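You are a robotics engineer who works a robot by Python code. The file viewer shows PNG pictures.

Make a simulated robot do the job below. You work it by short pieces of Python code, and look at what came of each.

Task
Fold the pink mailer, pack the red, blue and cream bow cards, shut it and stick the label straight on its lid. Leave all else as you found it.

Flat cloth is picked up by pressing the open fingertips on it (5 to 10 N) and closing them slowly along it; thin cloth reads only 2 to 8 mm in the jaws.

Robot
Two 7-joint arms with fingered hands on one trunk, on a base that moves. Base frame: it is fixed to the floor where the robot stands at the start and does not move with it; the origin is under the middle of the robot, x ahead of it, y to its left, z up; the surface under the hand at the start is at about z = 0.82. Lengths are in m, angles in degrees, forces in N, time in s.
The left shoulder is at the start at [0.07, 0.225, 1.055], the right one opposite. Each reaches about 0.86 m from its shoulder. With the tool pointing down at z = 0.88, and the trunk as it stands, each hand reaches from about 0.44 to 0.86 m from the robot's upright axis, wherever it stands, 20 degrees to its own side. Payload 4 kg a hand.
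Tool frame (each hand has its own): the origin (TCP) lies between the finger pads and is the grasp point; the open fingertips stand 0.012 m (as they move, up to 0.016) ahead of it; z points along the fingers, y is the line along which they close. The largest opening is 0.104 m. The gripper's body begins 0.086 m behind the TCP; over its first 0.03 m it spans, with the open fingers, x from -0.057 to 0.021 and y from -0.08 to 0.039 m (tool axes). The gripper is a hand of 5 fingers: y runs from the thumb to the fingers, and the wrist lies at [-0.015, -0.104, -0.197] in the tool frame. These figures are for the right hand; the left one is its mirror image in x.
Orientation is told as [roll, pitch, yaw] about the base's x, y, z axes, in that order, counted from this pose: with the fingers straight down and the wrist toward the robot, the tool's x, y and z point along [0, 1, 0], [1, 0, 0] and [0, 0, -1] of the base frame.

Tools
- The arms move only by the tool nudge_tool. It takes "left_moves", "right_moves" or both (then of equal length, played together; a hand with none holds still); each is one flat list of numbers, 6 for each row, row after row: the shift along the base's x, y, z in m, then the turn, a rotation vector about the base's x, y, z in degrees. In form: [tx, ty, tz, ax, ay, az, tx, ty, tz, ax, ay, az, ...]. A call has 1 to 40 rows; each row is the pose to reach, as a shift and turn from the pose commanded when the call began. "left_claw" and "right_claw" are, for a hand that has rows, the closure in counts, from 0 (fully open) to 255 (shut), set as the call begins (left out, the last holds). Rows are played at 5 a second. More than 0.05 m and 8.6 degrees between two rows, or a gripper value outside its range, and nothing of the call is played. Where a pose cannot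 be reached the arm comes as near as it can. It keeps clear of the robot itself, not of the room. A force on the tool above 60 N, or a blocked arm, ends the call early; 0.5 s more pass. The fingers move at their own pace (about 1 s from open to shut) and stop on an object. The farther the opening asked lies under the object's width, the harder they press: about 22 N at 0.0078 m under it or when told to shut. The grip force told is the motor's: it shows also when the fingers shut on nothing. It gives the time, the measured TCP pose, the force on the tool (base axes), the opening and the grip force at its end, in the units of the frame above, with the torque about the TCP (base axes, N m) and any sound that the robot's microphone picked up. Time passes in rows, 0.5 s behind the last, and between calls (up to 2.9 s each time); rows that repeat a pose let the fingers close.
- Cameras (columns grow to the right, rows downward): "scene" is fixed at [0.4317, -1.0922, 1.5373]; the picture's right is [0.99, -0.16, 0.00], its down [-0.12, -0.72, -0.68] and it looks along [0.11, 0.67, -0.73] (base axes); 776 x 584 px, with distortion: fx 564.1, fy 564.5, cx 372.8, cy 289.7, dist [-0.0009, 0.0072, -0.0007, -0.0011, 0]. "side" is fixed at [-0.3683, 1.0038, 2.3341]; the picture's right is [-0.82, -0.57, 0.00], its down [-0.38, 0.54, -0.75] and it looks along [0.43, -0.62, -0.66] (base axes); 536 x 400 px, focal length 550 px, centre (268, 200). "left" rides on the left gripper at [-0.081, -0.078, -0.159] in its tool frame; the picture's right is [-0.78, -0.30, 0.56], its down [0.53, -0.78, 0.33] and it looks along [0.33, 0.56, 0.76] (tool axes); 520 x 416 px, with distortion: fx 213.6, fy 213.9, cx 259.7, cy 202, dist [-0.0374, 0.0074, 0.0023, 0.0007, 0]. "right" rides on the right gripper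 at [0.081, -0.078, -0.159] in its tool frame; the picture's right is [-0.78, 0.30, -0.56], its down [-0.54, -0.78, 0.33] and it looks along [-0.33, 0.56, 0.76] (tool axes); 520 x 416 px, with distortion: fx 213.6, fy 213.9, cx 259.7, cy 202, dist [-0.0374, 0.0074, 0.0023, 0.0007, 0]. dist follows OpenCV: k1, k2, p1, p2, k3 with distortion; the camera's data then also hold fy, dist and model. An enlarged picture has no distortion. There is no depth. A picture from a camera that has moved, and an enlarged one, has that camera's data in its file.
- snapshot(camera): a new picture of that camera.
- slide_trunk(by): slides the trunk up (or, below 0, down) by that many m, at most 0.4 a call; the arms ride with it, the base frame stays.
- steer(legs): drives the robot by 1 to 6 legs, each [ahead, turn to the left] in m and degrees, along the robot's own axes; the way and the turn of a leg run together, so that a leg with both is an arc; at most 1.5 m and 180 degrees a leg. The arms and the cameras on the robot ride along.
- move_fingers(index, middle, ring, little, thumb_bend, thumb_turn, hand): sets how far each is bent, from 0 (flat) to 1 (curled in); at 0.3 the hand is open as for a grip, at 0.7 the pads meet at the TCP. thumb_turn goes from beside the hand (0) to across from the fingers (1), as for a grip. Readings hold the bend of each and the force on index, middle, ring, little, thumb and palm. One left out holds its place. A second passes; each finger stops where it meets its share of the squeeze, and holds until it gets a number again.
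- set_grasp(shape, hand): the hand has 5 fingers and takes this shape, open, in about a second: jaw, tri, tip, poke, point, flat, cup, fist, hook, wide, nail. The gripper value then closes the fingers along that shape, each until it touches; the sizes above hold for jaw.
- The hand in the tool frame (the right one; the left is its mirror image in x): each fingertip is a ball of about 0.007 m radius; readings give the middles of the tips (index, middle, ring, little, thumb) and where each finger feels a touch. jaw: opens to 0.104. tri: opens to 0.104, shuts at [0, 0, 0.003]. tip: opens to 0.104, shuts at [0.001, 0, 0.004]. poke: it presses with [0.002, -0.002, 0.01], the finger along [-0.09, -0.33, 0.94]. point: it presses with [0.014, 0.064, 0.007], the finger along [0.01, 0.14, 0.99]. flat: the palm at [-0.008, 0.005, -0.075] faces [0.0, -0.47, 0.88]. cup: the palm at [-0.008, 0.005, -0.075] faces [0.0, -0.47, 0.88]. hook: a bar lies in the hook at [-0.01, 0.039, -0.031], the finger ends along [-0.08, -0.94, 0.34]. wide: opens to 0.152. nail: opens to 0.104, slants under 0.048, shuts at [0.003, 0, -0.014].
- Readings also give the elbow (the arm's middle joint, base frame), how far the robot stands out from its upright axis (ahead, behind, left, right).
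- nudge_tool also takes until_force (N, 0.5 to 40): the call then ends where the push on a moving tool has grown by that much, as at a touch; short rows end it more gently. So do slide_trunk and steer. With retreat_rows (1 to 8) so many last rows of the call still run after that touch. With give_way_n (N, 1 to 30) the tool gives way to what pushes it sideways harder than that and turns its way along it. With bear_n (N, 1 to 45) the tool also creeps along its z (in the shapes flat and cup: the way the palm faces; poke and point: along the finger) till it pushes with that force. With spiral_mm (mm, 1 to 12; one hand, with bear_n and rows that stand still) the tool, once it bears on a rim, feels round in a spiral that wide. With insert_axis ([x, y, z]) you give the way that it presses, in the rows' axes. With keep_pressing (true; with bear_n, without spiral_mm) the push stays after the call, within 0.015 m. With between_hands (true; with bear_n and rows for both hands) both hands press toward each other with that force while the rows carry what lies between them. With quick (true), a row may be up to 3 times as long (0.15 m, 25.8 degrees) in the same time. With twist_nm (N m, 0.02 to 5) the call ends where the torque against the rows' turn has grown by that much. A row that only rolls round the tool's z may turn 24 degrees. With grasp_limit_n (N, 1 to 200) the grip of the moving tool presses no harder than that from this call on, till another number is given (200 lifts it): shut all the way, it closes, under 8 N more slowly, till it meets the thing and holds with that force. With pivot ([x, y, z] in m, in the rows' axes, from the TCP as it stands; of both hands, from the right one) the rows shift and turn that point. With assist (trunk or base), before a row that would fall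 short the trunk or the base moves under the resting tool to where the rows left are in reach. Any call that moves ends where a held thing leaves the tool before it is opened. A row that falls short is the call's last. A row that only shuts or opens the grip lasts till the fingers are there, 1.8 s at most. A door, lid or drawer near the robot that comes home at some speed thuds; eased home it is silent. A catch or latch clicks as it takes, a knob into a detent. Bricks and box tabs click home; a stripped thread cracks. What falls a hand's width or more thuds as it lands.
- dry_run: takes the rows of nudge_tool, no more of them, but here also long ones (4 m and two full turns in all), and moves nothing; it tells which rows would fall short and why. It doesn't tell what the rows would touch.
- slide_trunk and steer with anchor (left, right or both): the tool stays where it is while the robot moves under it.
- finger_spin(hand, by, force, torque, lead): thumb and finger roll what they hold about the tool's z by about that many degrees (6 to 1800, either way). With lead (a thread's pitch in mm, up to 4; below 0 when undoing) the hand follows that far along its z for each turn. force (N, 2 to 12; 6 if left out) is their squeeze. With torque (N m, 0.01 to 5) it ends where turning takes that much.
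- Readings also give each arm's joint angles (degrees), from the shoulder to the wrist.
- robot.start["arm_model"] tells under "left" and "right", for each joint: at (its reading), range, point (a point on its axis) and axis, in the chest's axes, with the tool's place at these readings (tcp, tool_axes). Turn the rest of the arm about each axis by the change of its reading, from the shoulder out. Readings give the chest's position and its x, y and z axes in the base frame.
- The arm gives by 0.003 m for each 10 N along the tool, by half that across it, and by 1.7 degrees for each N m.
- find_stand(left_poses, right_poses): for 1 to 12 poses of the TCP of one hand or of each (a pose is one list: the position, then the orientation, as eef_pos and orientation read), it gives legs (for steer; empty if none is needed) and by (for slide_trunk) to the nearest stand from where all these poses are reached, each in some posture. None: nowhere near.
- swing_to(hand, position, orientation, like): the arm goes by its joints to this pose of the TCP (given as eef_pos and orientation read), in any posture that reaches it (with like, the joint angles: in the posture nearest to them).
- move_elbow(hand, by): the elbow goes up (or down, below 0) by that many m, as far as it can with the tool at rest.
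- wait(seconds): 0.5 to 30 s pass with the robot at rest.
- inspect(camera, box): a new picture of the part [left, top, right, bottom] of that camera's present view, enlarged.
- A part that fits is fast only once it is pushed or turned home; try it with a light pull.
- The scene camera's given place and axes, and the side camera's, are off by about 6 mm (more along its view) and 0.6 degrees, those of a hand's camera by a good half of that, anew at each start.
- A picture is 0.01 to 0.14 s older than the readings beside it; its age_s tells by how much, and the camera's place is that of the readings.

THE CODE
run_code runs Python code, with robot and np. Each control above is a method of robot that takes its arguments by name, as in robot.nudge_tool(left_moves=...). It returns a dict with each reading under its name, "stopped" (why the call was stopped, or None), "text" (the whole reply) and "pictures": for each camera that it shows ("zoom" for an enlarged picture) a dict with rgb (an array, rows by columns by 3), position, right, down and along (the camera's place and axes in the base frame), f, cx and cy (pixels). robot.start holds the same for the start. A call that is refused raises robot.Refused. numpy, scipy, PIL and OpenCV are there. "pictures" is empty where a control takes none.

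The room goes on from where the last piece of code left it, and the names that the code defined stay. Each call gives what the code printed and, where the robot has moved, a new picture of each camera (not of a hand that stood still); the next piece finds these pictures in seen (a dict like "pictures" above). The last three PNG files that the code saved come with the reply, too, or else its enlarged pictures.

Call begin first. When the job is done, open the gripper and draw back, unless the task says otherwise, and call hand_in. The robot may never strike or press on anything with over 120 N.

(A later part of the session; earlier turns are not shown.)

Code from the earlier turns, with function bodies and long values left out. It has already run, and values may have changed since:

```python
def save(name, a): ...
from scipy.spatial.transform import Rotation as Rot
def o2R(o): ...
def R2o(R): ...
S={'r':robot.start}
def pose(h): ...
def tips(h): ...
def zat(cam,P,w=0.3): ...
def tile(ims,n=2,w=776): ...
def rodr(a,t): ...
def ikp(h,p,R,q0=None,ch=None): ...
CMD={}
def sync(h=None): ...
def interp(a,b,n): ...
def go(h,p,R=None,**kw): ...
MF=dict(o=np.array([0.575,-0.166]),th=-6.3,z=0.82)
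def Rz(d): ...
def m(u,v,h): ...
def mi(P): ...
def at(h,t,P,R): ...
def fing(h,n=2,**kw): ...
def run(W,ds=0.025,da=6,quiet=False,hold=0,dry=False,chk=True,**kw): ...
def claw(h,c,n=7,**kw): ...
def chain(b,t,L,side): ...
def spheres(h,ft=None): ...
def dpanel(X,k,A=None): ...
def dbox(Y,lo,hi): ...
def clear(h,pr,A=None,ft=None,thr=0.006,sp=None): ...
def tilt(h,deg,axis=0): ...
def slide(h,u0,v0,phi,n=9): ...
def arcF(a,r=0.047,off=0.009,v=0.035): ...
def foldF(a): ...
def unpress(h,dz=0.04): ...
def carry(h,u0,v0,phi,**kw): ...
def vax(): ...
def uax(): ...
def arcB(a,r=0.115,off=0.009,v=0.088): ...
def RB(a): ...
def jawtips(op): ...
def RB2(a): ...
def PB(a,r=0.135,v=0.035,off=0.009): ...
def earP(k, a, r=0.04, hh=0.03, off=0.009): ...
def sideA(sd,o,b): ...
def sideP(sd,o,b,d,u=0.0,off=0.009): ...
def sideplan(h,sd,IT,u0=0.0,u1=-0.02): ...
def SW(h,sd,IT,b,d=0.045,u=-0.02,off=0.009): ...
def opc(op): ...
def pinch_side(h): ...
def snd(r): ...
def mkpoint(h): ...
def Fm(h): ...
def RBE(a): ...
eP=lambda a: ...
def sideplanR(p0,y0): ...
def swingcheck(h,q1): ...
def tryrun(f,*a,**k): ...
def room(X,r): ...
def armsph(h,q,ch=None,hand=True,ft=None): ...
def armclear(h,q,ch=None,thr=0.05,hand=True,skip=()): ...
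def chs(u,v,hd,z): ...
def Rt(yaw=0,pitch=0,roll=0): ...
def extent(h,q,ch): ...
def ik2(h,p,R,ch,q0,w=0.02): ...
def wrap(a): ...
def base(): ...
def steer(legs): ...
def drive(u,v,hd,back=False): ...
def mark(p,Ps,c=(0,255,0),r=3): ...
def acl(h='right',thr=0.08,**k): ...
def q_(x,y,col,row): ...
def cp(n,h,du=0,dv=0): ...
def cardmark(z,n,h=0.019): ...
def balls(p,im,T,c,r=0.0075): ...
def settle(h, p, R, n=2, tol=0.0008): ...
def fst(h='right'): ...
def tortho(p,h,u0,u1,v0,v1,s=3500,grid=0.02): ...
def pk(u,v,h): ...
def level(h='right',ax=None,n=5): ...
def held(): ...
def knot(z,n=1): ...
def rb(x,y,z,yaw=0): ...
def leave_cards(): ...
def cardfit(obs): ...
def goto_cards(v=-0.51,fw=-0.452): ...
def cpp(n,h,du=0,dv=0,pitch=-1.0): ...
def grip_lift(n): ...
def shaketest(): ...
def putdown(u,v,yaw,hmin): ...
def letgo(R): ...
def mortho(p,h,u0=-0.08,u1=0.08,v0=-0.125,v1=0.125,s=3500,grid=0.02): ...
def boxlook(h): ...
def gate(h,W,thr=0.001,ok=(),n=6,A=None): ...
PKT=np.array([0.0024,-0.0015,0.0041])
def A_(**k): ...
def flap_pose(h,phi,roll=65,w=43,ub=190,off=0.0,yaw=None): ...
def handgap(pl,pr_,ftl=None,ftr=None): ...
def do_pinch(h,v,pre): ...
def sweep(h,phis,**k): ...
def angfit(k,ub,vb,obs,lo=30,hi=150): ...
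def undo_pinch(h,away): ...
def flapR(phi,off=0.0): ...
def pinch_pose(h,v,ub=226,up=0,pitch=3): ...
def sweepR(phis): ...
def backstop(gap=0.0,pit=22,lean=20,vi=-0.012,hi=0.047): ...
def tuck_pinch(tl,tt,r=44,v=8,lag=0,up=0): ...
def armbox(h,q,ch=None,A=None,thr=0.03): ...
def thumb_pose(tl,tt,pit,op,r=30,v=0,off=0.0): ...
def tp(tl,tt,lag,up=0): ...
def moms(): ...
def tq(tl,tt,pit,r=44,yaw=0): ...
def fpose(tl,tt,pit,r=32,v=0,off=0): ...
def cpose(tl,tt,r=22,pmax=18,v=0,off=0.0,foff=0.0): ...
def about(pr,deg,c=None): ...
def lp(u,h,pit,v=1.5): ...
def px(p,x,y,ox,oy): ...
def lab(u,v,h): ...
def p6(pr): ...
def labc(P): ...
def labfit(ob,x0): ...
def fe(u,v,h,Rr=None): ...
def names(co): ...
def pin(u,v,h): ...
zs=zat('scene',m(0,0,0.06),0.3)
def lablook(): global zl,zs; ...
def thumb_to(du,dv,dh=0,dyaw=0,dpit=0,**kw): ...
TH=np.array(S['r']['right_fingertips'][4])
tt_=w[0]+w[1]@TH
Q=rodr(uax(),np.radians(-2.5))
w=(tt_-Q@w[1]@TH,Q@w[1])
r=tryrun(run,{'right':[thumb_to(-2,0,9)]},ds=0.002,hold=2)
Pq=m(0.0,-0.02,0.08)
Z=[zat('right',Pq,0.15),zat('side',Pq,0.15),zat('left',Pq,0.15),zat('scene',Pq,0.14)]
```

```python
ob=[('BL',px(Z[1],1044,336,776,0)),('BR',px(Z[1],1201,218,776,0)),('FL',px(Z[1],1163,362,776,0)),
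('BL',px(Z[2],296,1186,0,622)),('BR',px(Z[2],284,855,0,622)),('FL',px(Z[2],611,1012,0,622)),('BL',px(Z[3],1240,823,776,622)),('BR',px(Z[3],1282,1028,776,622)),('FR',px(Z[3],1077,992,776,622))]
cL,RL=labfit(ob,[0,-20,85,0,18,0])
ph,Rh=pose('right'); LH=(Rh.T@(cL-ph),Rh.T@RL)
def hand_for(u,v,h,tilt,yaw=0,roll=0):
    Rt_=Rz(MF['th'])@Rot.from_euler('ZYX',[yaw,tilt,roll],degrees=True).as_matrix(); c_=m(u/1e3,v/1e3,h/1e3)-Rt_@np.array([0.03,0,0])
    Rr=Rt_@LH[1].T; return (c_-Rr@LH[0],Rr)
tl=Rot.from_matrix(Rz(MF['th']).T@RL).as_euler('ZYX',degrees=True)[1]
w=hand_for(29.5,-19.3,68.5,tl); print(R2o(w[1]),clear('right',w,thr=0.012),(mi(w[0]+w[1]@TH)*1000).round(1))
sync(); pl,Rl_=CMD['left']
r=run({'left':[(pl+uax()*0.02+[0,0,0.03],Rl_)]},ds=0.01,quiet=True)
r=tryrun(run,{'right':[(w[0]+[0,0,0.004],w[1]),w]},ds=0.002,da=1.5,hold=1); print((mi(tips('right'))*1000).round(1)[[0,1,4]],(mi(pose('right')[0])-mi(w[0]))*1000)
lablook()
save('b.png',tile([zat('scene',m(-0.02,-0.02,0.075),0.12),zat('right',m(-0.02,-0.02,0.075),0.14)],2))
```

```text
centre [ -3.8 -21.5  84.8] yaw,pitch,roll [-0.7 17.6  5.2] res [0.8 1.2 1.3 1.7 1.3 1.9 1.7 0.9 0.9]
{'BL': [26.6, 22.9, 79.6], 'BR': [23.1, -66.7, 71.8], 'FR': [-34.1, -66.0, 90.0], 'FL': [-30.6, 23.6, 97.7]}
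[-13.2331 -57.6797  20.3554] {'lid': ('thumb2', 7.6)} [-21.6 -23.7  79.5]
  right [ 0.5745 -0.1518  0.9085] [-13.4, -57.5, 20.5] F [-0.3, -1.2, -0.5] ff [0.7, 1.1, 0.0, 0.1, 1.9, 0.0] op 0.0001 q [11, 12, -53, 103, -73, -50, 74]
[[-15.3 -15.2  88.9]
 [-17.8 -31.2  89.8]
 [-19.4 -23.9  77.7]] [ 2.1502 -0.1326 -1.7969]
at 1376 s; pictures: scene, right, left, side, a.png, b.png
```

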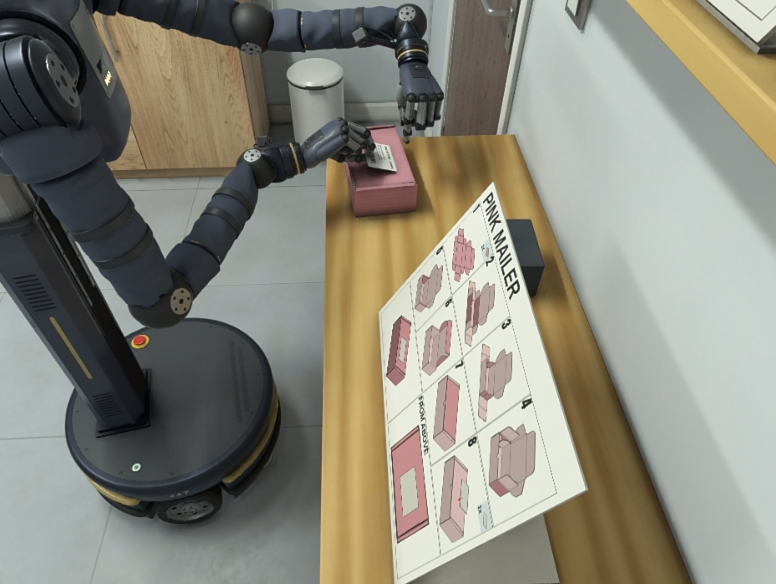

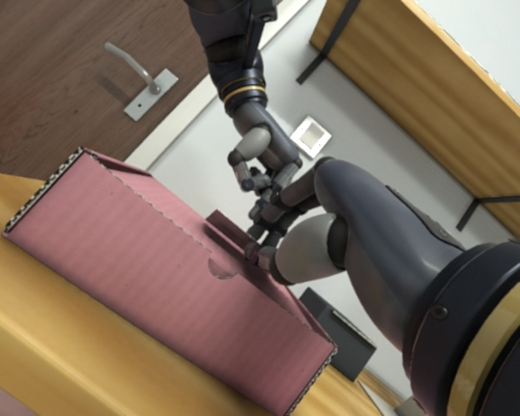

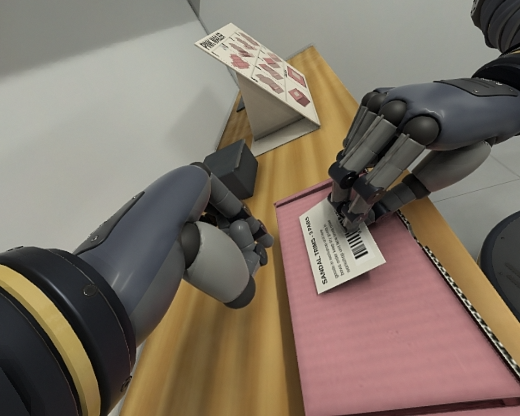

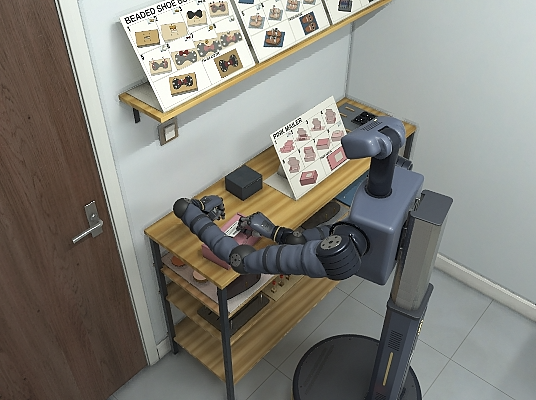

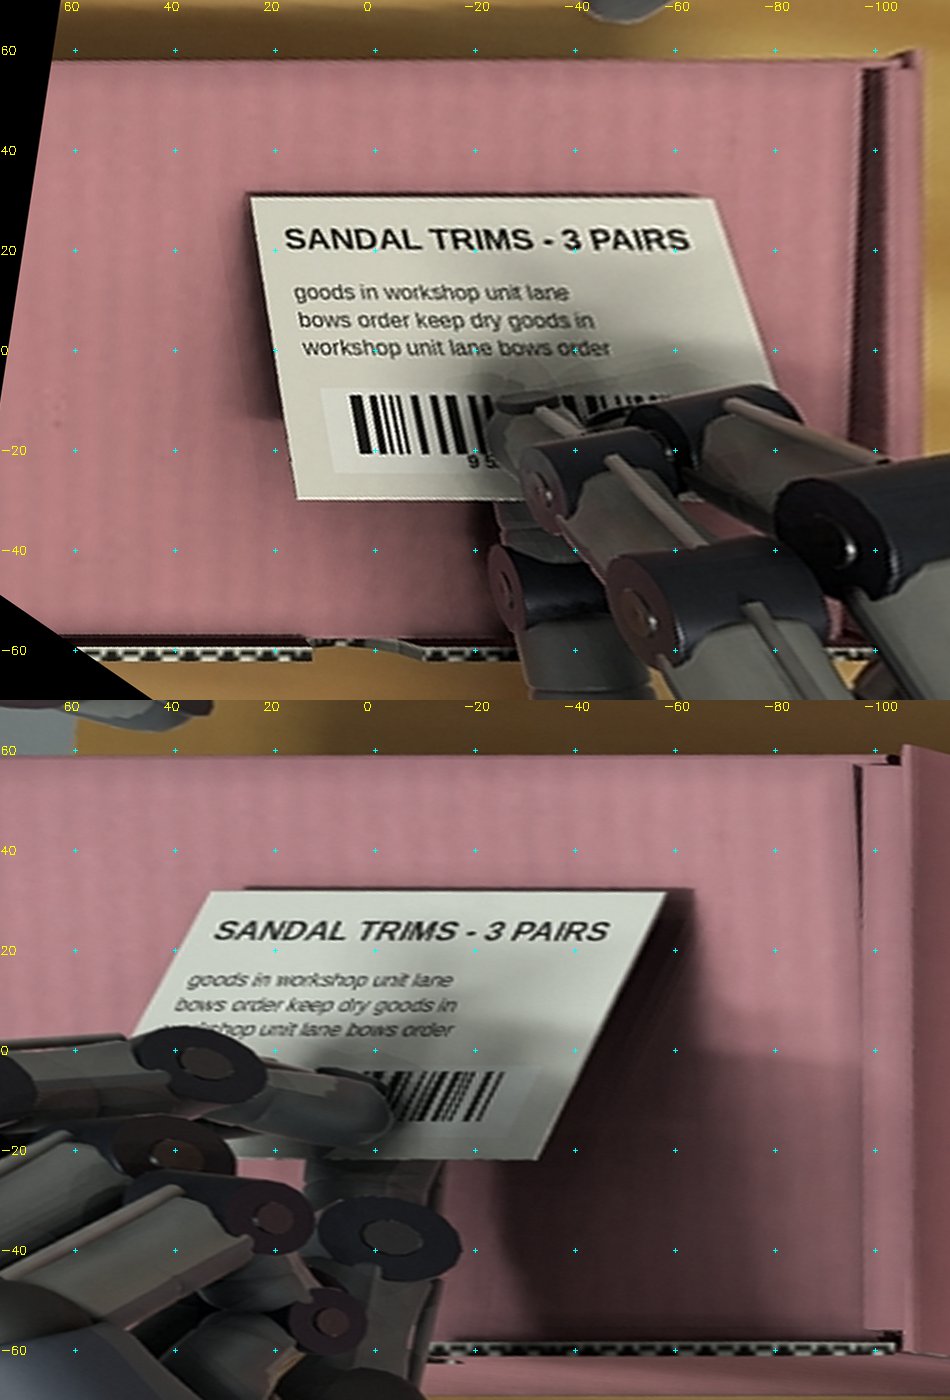

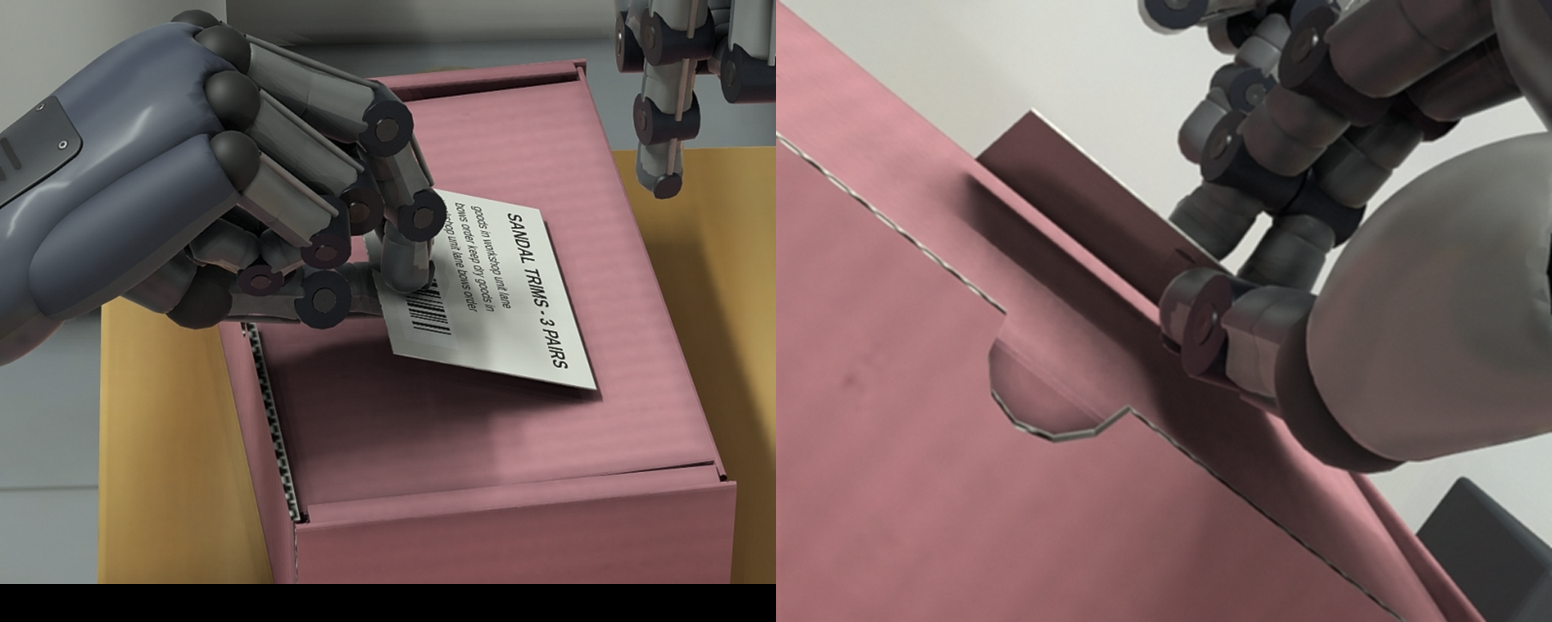

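```python
sync('right')
r=tryrun(run,{'right':[thumb_to(-0.5,0,-3.6)]},ds=0.001,hold=2,until_force=3); print((mi(tips('right'))*1000).round(1)[[0,1,4]])
zs0=zat('scene',m(0,-0.01,0.06),0.24)
r=fing('right',n=2,index=0.60,middle=0.60); print(r['right_bend'],r['right_finger forces'],(mi(tips('right'))*1000).round(1)[[0,1,4]].tolist())
lablook()
save('b.png',np.vstack([mortho(z,0.0640,u0=-0.05,u1=0.07,v0=-0.115,v1=0.075,s=5000) for z in (zs0,)]))
```

```text
right [ 0.574  -0.1522  0.9076] [-13.4, -57.5, 20.5] F [0.11, -0.49, 0.04] ff [0.7, 1.1, 0.1, 0.0, 1.9, 0.0] op 0.0001 q [10, 12, -53, 103, -73, -50, 74]
[[-15.8 -15.6  88. ]
 [-18.3 -31.6  88.9]
 [-19.9 -24.3  76.8]]
[0.6, 0.61, 1.0, 1.0, 0.67, 1.0] [0.1, 0.0, 0.0, 0.0, 0.0, 0.0] [[-4.3, -12.4, 102.3], [-2.6, -29.5, 102.9], [-19.9, -24.3, 76.9]]
at 1380 s; pictures: scene, right, side, a.png, b.png
```

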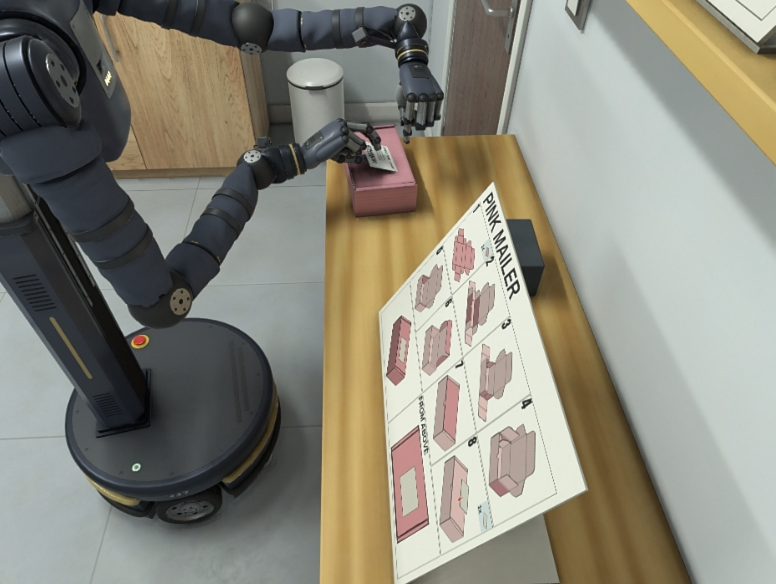

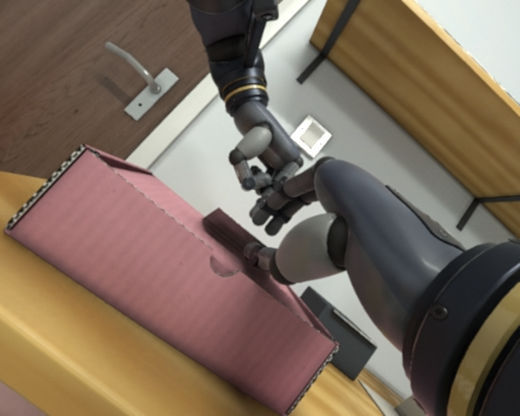

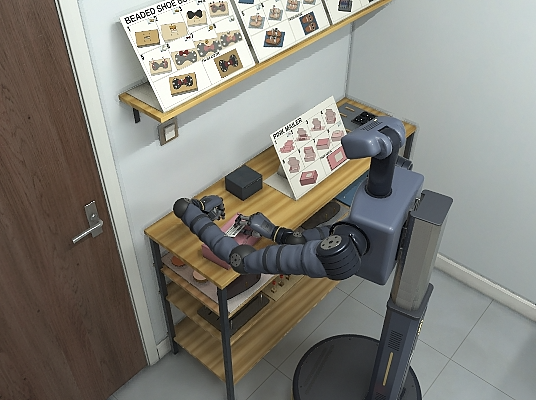

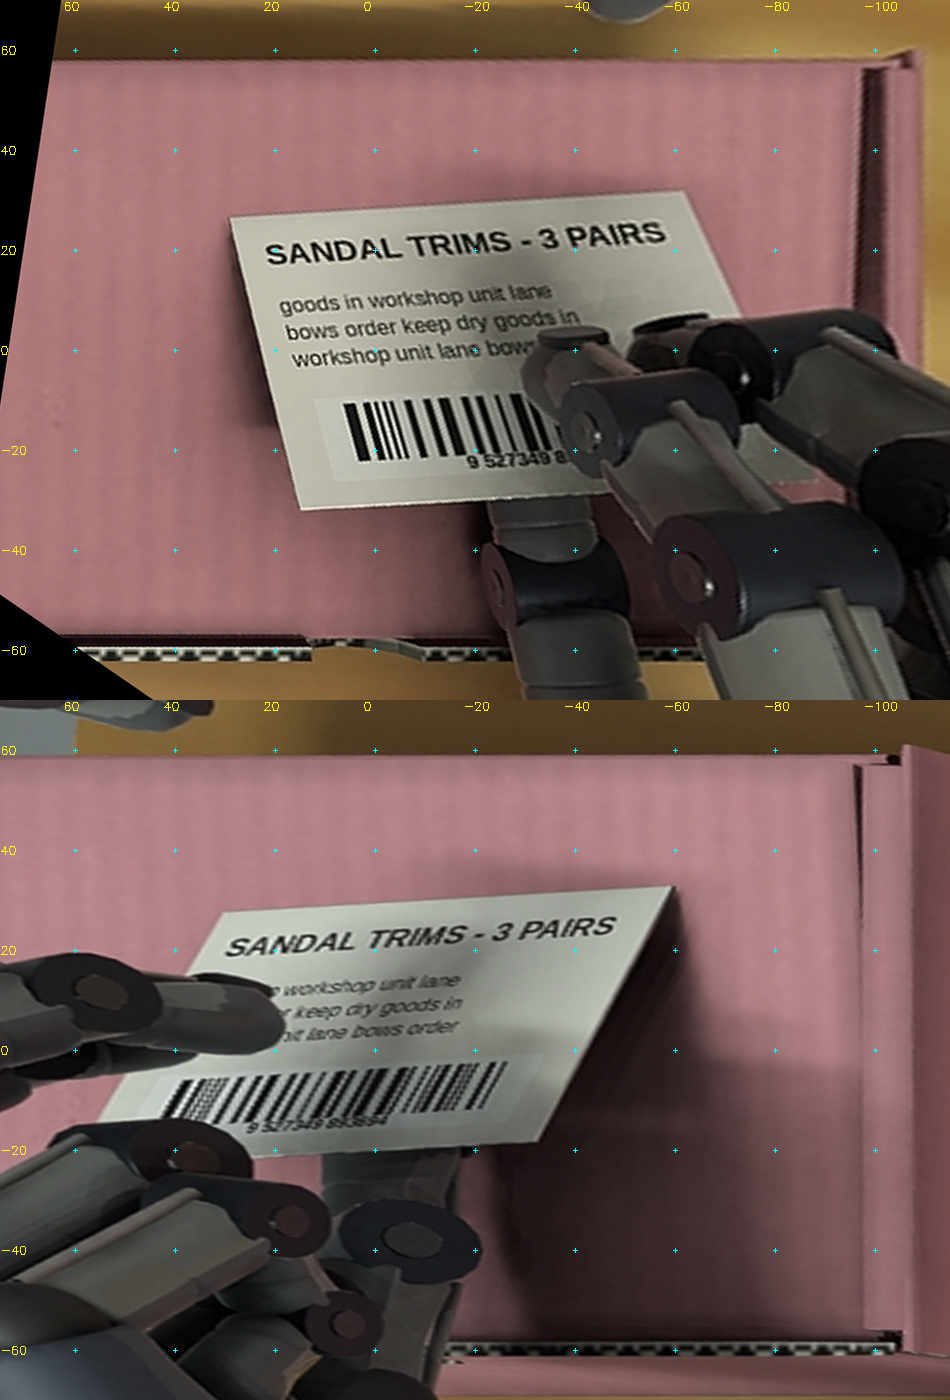

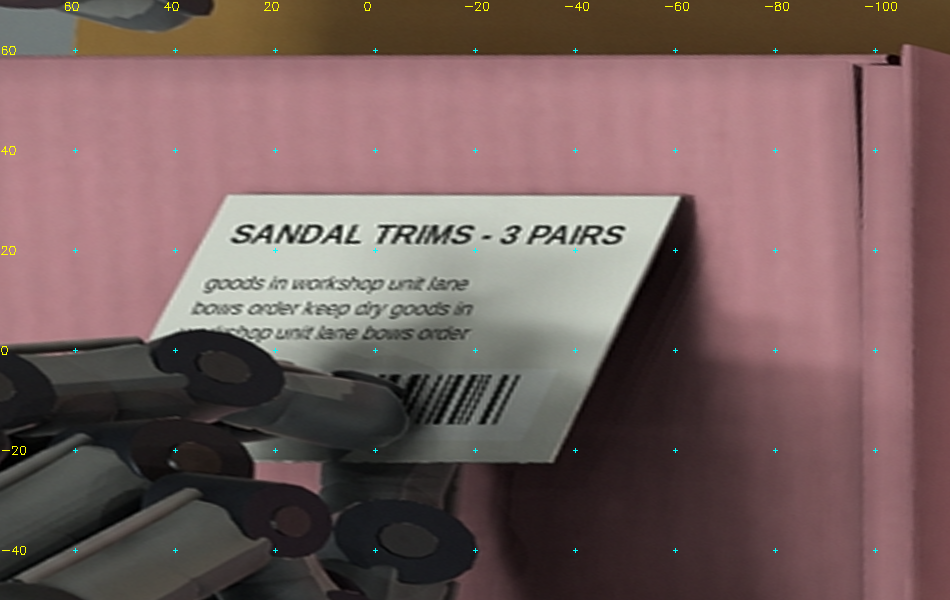

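```python
Pq=m(0.0,-0.02,0.075)
Z=[zat('right',Pq,0.15),zat('side',Pq,0.15),zat('left',Pq,0.15),zat('scene',Pq,0.14)]
save('b.png',tile(Z,2))
for pit,yaw,lean in [(-19,-86,9),(-30,-90,0),(-35,-90,-5),(-30,-75,0),(-30,-105,0),(-40,-90,5)]:
    Rr=Rz(MF['th'])@rodr([0,1,0],np.radians(lean))@o2R([0,pit,yaw]); w=at('left',PKT,m(-0.037,0.019,0.083),Rr)
    print(pit,yaw,lean,handgap(w,pose('right')),clear('left',w,thr=0.015))
```

```text
-19 -86 9 ('mid0', 'ind1', -3) {'lid': ('ind2', 13.9)}
-30 -90 0 ('mid0', 'ind1', 2) {'lid': ('ind2', 14.0)}
-35 -90 -5 ('mid0', 'ind0', 5) {'lid': ('ind2', 13.9)}
-30 -75 0 ('mid0', 'ind1', 6) {'lid': ('ind2', 13.9)}
-30 -105 0 ('mid0', 'ind1', 0) {'lid': ('ind2', 14.0)}
-40 -90 5 ('mid0', 'ind1', 11) {'lid': ('ind2', 14.1)}
at 1380 s; pictures: b.png
```

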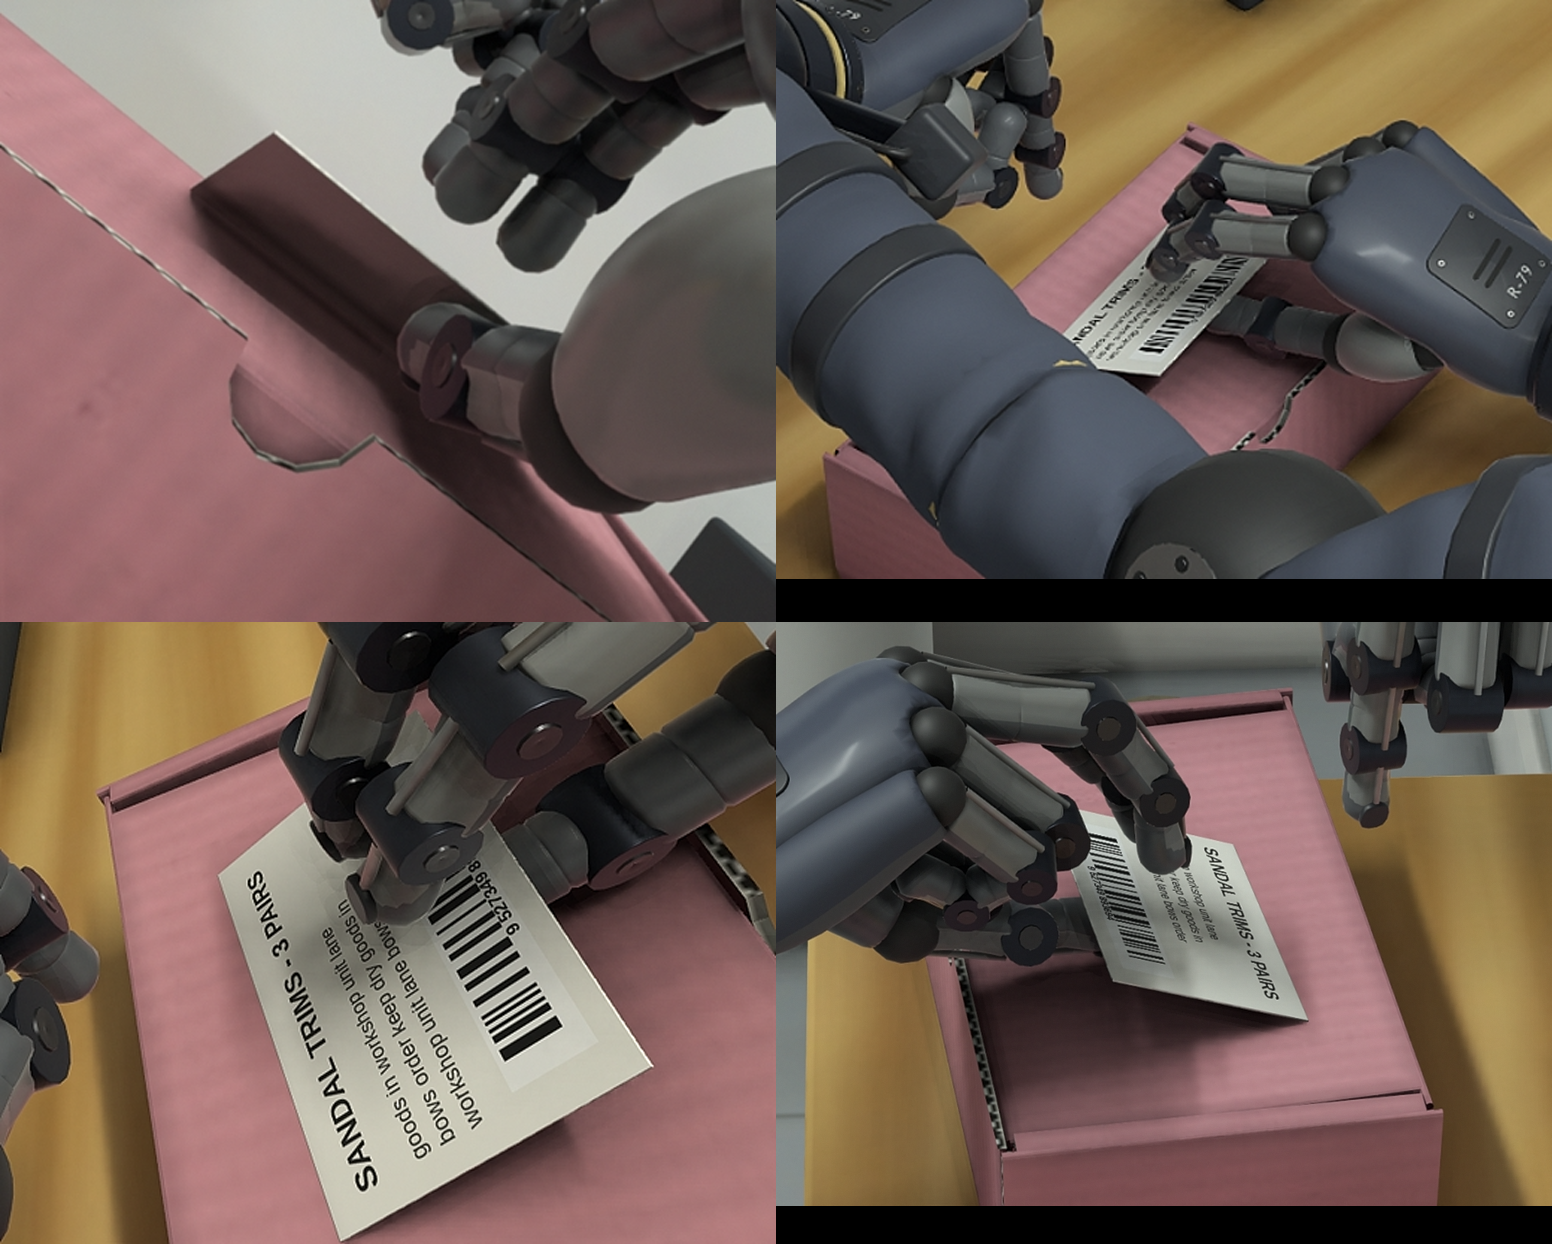

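```python
ob=[('FL',px(Z[1],1158,377,776,0)),
('BL',px(Z[2],341,1241,0,622)),('BR',px(Z[2],218,876,0,622)),('FL',px(Z[2],653,1066,0,622)),('BL',px(Z[3],1231,843,776,622)),('BR',px(Z[3],1308,1021,776,622)),('FR',px(Z[3],1113,981,776,622))]
cL,RL=labfit(ob,[0,-20,75,3,20,0])
def labgap(w,h='left'):
    C,rr,N=spheres(h); X=(w[0]+C@w[1].T-cL)@RL; d=dbox(X,[-0.03,-0.045,-0.0005],[0.03,0.045,0.0005])-rr
    d2=np.where(np.array(N)=='ind2',1,d); return round(d.min()*1000,1),N[d2.argmin()],round(d2.min()*1000,1)
res=[]
for pit in (-30,-38,-45):
  for yaw in (-100,-90,-80,-70,-60):
    for lean in (-10,0,10,20):
        Rr=Rz(MF['th'])@rodr([0,1,0],np.radians(lean))@o2R([0,pit,yaw]); w=at('left',PKT,m(-0.035,0.020,0.084),Rr)
        cl=clear('left',w,thr=0.05); res.append((handgap(w,pose('right'))[2],pit,yaw,lean,min(v[1] for v in cl.values()),labgap(w),handgap(w,pose('right'))[:2]))
for x in sorted(res,reverse=True)[:12]: print(x)
```

```text
centre [  1.6 -17.3  75.6] yaw,pitch,roll [ 3.8 21.6  0.3] res [0.7 0.4 0.7 0.9 0.5 0.4 0.4]
{'BL': [26.6, 29.4, 64.7], 'BR': [32.3, -60.4, 64.4], 'FR': [-23.4, -64.1, 86.4], 'FL': [-29.1, 25.7, 86.8]}
(24, -45, -60, 20, 15.1, (np.float64(-1.3), 'ind1', np.float64(9.2)), ('mid0', 'ind1'))
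(22, -45, -60, 10, 15.1, (np.float64(-0.9), 'ind1', np.float64(10.4)), ('mid0', 'ind1'))
(22, -45, -70, 20, 15.1, (np.float64(-1.2), 'ind1', np.float64(8.6)), ('mid0', 'ind1'))
(21, -45, -60, 0, 15.0, (np.float64(-0.5), 'ind1', np.float64(11.6)), ('mid0', 'ind0'))
(21, -45, -70, 10, 15.1, (np.float64(-0.8), 'ind1', np.float64(9.8)), ('mid0', 'ind1'))
(20, -45, -60, -10, 13.9, (np.float64(-0.2), 'ind1', np.float64(12.8)), ('mid0', 'ind0'))
(20, -45, -80, 20, 15.2, (np.float64(-1.2), 'ind1', np.float64(8.0)), ('mid0', 'ind1'))
(19, -38, -60, 20, 15.1, (np.float64(-1.4), 'ind1', np.float64(9.2)), ('mid0', 'ind1'))
(19, -45, -70, 0, 15.0, (np.float64(-0.5), 'ind1', np.float64(11.0)), ('mid0', 'ind1'))
(19, -45, -80, 10, 15.1, (np.float64(-0.8), 'ind1', np.float64(9.2)), ('mid0', 'ind1'))
(19, -45, -90, 20, 15.2, (np.float64(-1.2), 'ind1', np.float64(7.4)), ('mid0', 'ind1'))
(18, -38, -60, 10, 15.0, (np.float64(-1.0), 'ind1', np.float64(10.5)), ('mid0', 'ind1'))
at 1380 s; pictures: none, as the robot has not moved
```

```python
Rn=Rz(MF['th'])@o2R([0,-45,-68])
def nz(u,v,h,Rr=None): return at('left',PKT,m(u/1e3,v/1e3,h/1e3),Rn if Rr is None else Rr)
sync()
Wl=[nz(55,40,130,CMD['left'][1]),nz(10,75,130),nz(-46,55,110),nz(-45,20,87.5)]
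cur=CMD['left']; worst=99
for w in Wl:
    for pr_ in interp(cur,w,6):
        g=handgap(pr_,pose('right'))[2]; worst=min(worst,g); assert not clear('left',pr_,thr=0.008) and labgap(pr_)[0]>4,(clear('left',pr_,thr=0.008),labgap(pr_))
    cur=w
print('worst gap',worst); assert worst>12
q=None
for w in Wl: q=ikp('left',*w,q0=q); print('   ',armclear('left',q,thr=0.05))
run({'left':Wl},ds=0.015,da=5,dry=True)
r=run({'left':Wl[:3]},ds=0.015,da=5); r=go('left',*Wl[3],ds=0.006); settle('left',*Wl[3]); print((mi(tips('left'))*1000).round(1)[0]); acl('left',0.05)
lablook()
Pn=m(-0.03,0.015,0.085)
save('b.png',tile([zat('right',Pn,0.12),zat('left',Pn,0.12),zat('side',Pn,0.15),zat('scene',Pn,0.14)],2))
```

```text
worst gap 19
left q [ 67.  17. -53.  45. 108. -82. -69.] err 0.0000 0.0 margin 33 elbow [0.37 0.14 1.09] wrist [0.68 0.07 1.1 ]
    {}
left q [ 30.  26. -18.  83. 106. -63. -70.] err 0.0000 0.0 margin 49 elbow [0.23 0.18 0.96] wrist [0.54 0.15 1.02]
    {}
left q [ 18.  24. -13.  95. 100. -63. -67.] err 0.0000 0.0 margin 47 elbow [0.18 0.17 0.93] wrist [0.48 0.13 1.  ]
    {}
left q [ 17.  20. -16.  94.  96. -61. -68.] err 0.0000 0.0 margin 43 elbow [0.18 0.15 0.92] wrist [0.48 0.1  0.98]
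    {}
dry: ok 20
  left [ 0.5475 -0.0737  0.9345] [0.1, -44.6, -67.8] F [-0.3, 0.1, 0.0] ff [0.0, 0.0, 0.0, 0.0, 0.0, 0.1] op 0.0001 q [18, 25, -14, 95, 100, -62, -66]
  left [ 0.5485 -0.1094  0.9106] [0.0, -44.6, -67.8] F [0.9, -0.3, -0.2] ff [0.0, 0.0, 0.1, 0.0, 0.0, 0.0] op 0.0001 q [18, 22, -17, 94, 97, -59, -68]
  settled [ 0.4  0.3 -0.3]
[-45.5  19.9  89.2]
  clear left {} elbow [-0.423  0.279  0.1  ]
at 1387 s; pictures: scene, left, side, a.png, b.png
```

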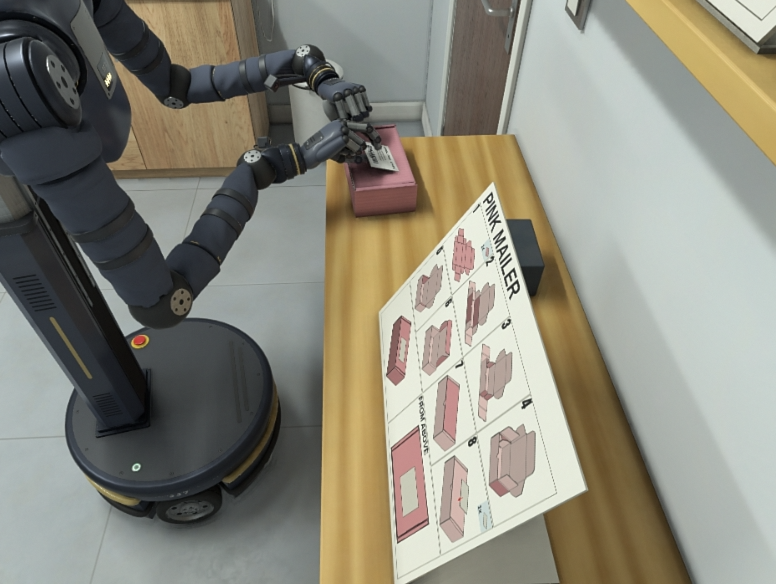

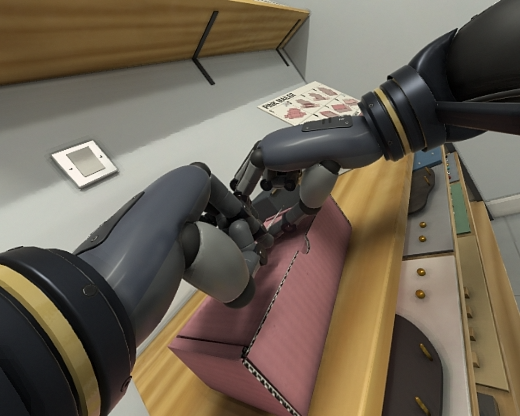

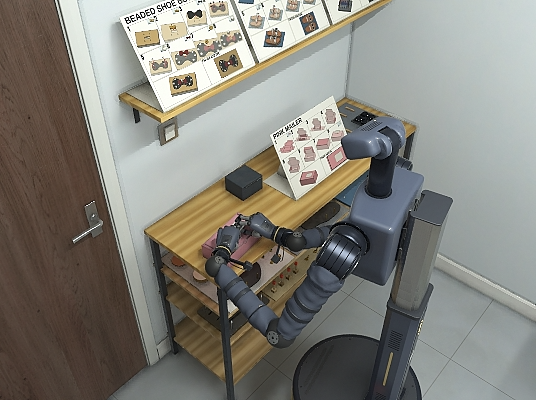

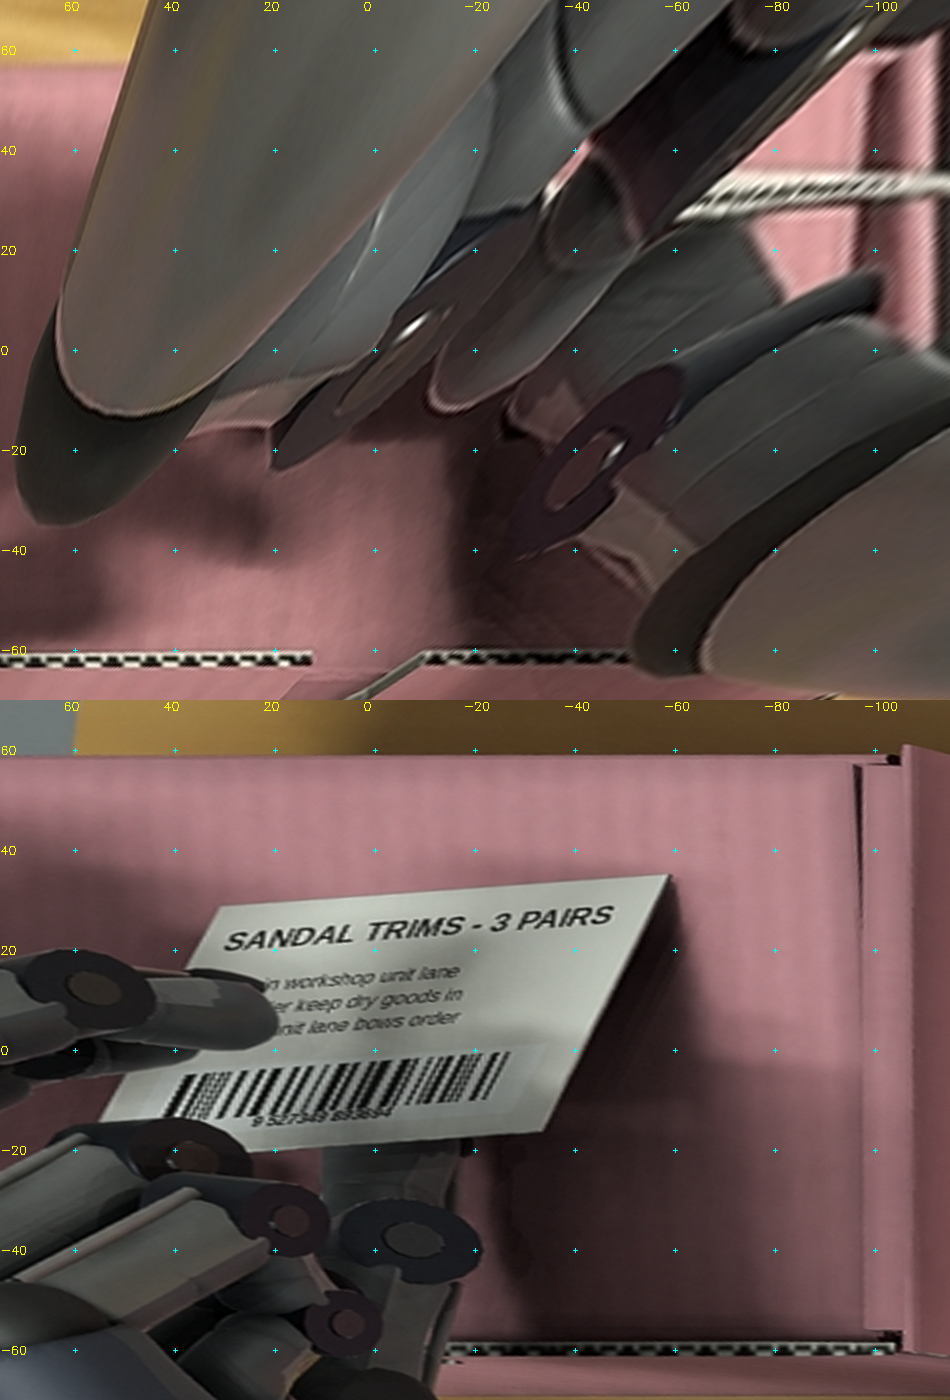

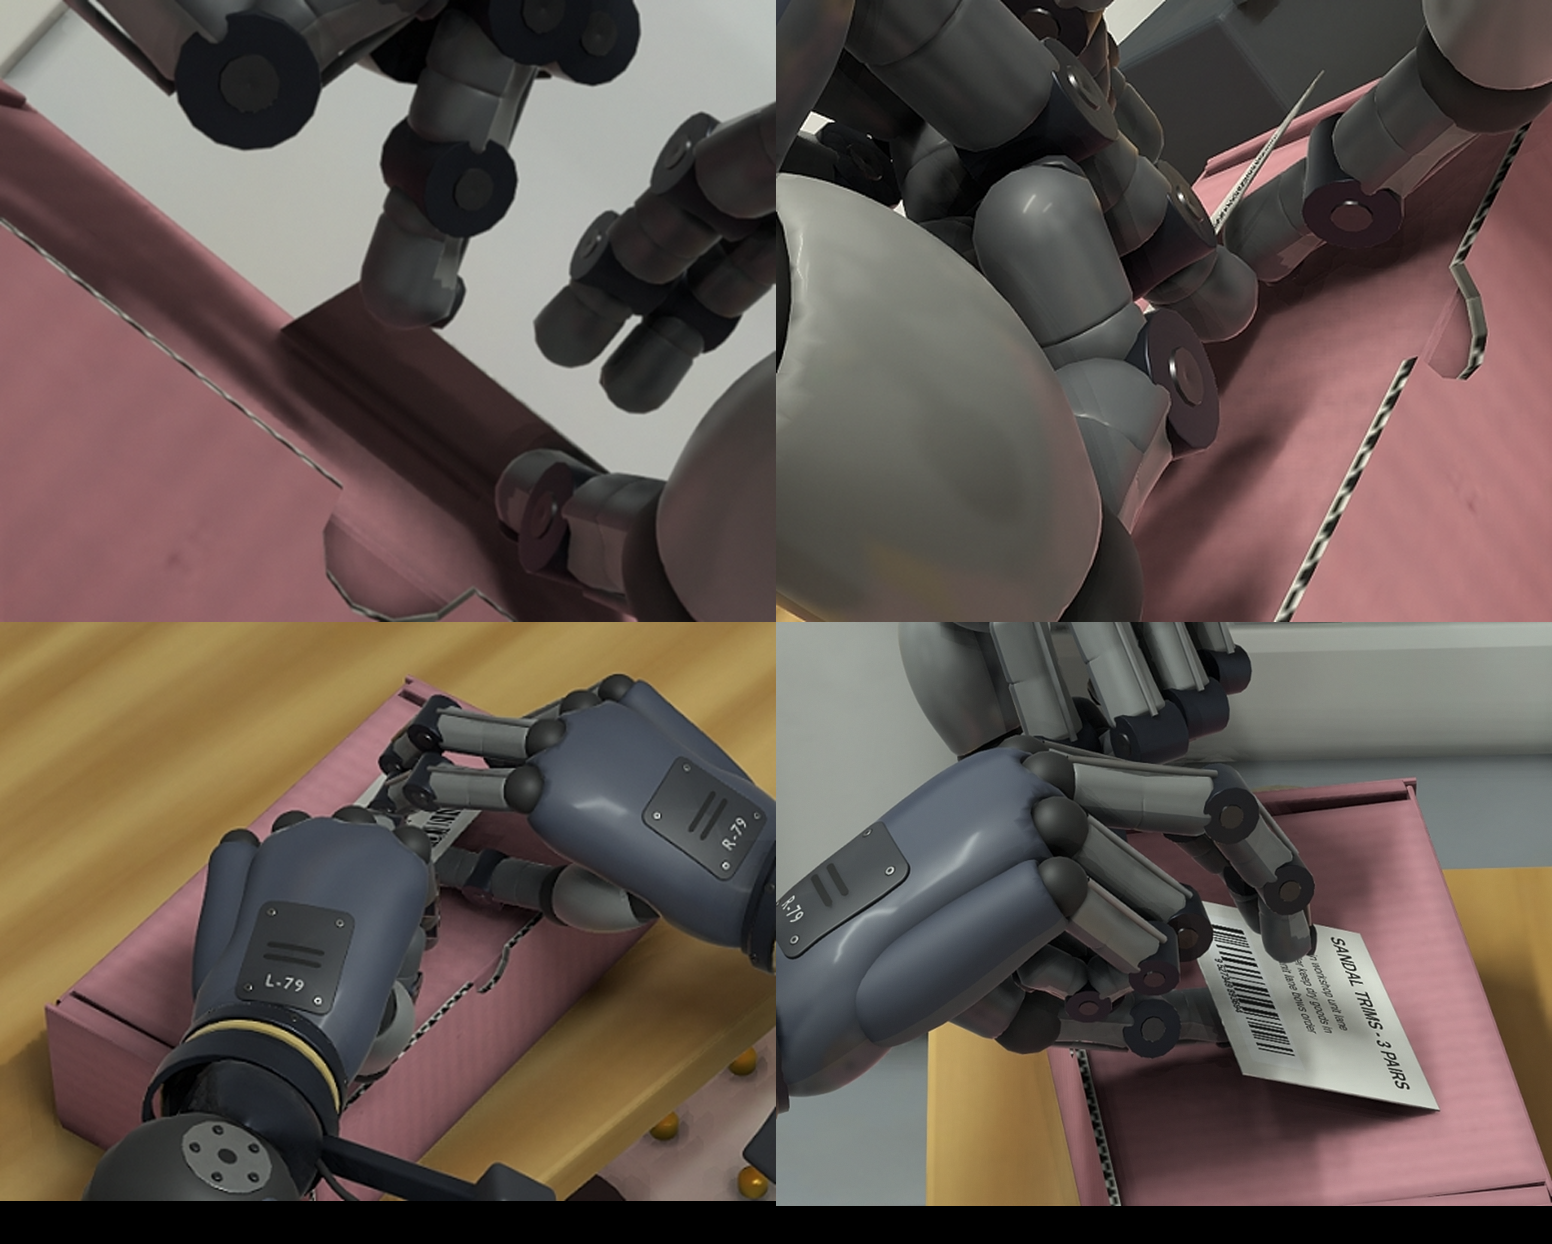

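```python
def faredge(show=False):
    global zs
    zs=zat('scene',m(0,-0.01,0.06),0.24); s_=5000
    o_=mortho(zs,0.064,u0=-0.07,u1=0.05,v0=-0.09,v1=0.06,s=s_,grid=0).astype(int)
    wht=((o_[...,0]-o_[...,1])<14)&(o_[...,1]>110)
    us=[];vs=[]
    for x in range(o_.shape[1]):
        ys=np.nonzero(wht[:,x])[0]
        if len(ys)>3: us.append(50-ys[0]/5); vs.append(60-x/5)
    us=np.array(us); vs=np.array(vs); k=(vs<20)&(vs>-52)
    a=np.polyfit(vs[k],us[k],1); e=np.abs(np.polyval(a,vs)-us)<0.7
    yaw=-np.degrees(np.arctan(a[0])); vm=(vs[e].max()+vs[e].min())/2
    print('far edge u %.1f v %.1f (%.1f..%.1f) yaw %.2f'%(np.polyval(a,vm),vm,vs[e].max(),vs[e].min(),yaw)); return np.polyval(a,vm),vm,yaw
faredge()
for uu in (-37,-34,-32,-30.5,-29,-27.5,-26):
    r=go('left',*nz(uu,20,86.5),ds=0.003,quiet=True); print(uu,(mi(tips('left'))*1000).round(1)[0],end=' ')
    fu,fv,fy=faredge()
    if fy<0.9 or fu>35.5: break
save('b.png',tile([zat('right',Pn,0.12),zat('left',Pn,0.12),zs],2))
```

```text
far edge u 31.9 v -13.5 (31.2..-58.2) yaw 4.15
-37 [-38.8  20.9  89.6] far edge u 32.2 v -13.4 (31.2..-58.0) yaw 4.20
-34 [-37.   20.6  89.1] far edge u 32.3 v -13.4 (31.2..-58.0) yaw 4.26
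-32 [-31.5  20.1  89. ] far edge u 33.9 v -13.3 (31.4..-58.0) yaw 4.12
-30.5 [-29.3  18.7  88.2] far edge u 35.2 v -13.5 (31.2..-58.2) yaw 3.32
-29 [-30.4  18.8  88.9] far edge u 35.3 v -13.5 (31.2..-58.2) yaw 3.35
-27.5 [-28.6  19.2  89.7] far edge u 36.0 v -13.5 (31.2..-58.2) yaw 3.47
at 1390 s; pictures: scene, left, side, b.png
```

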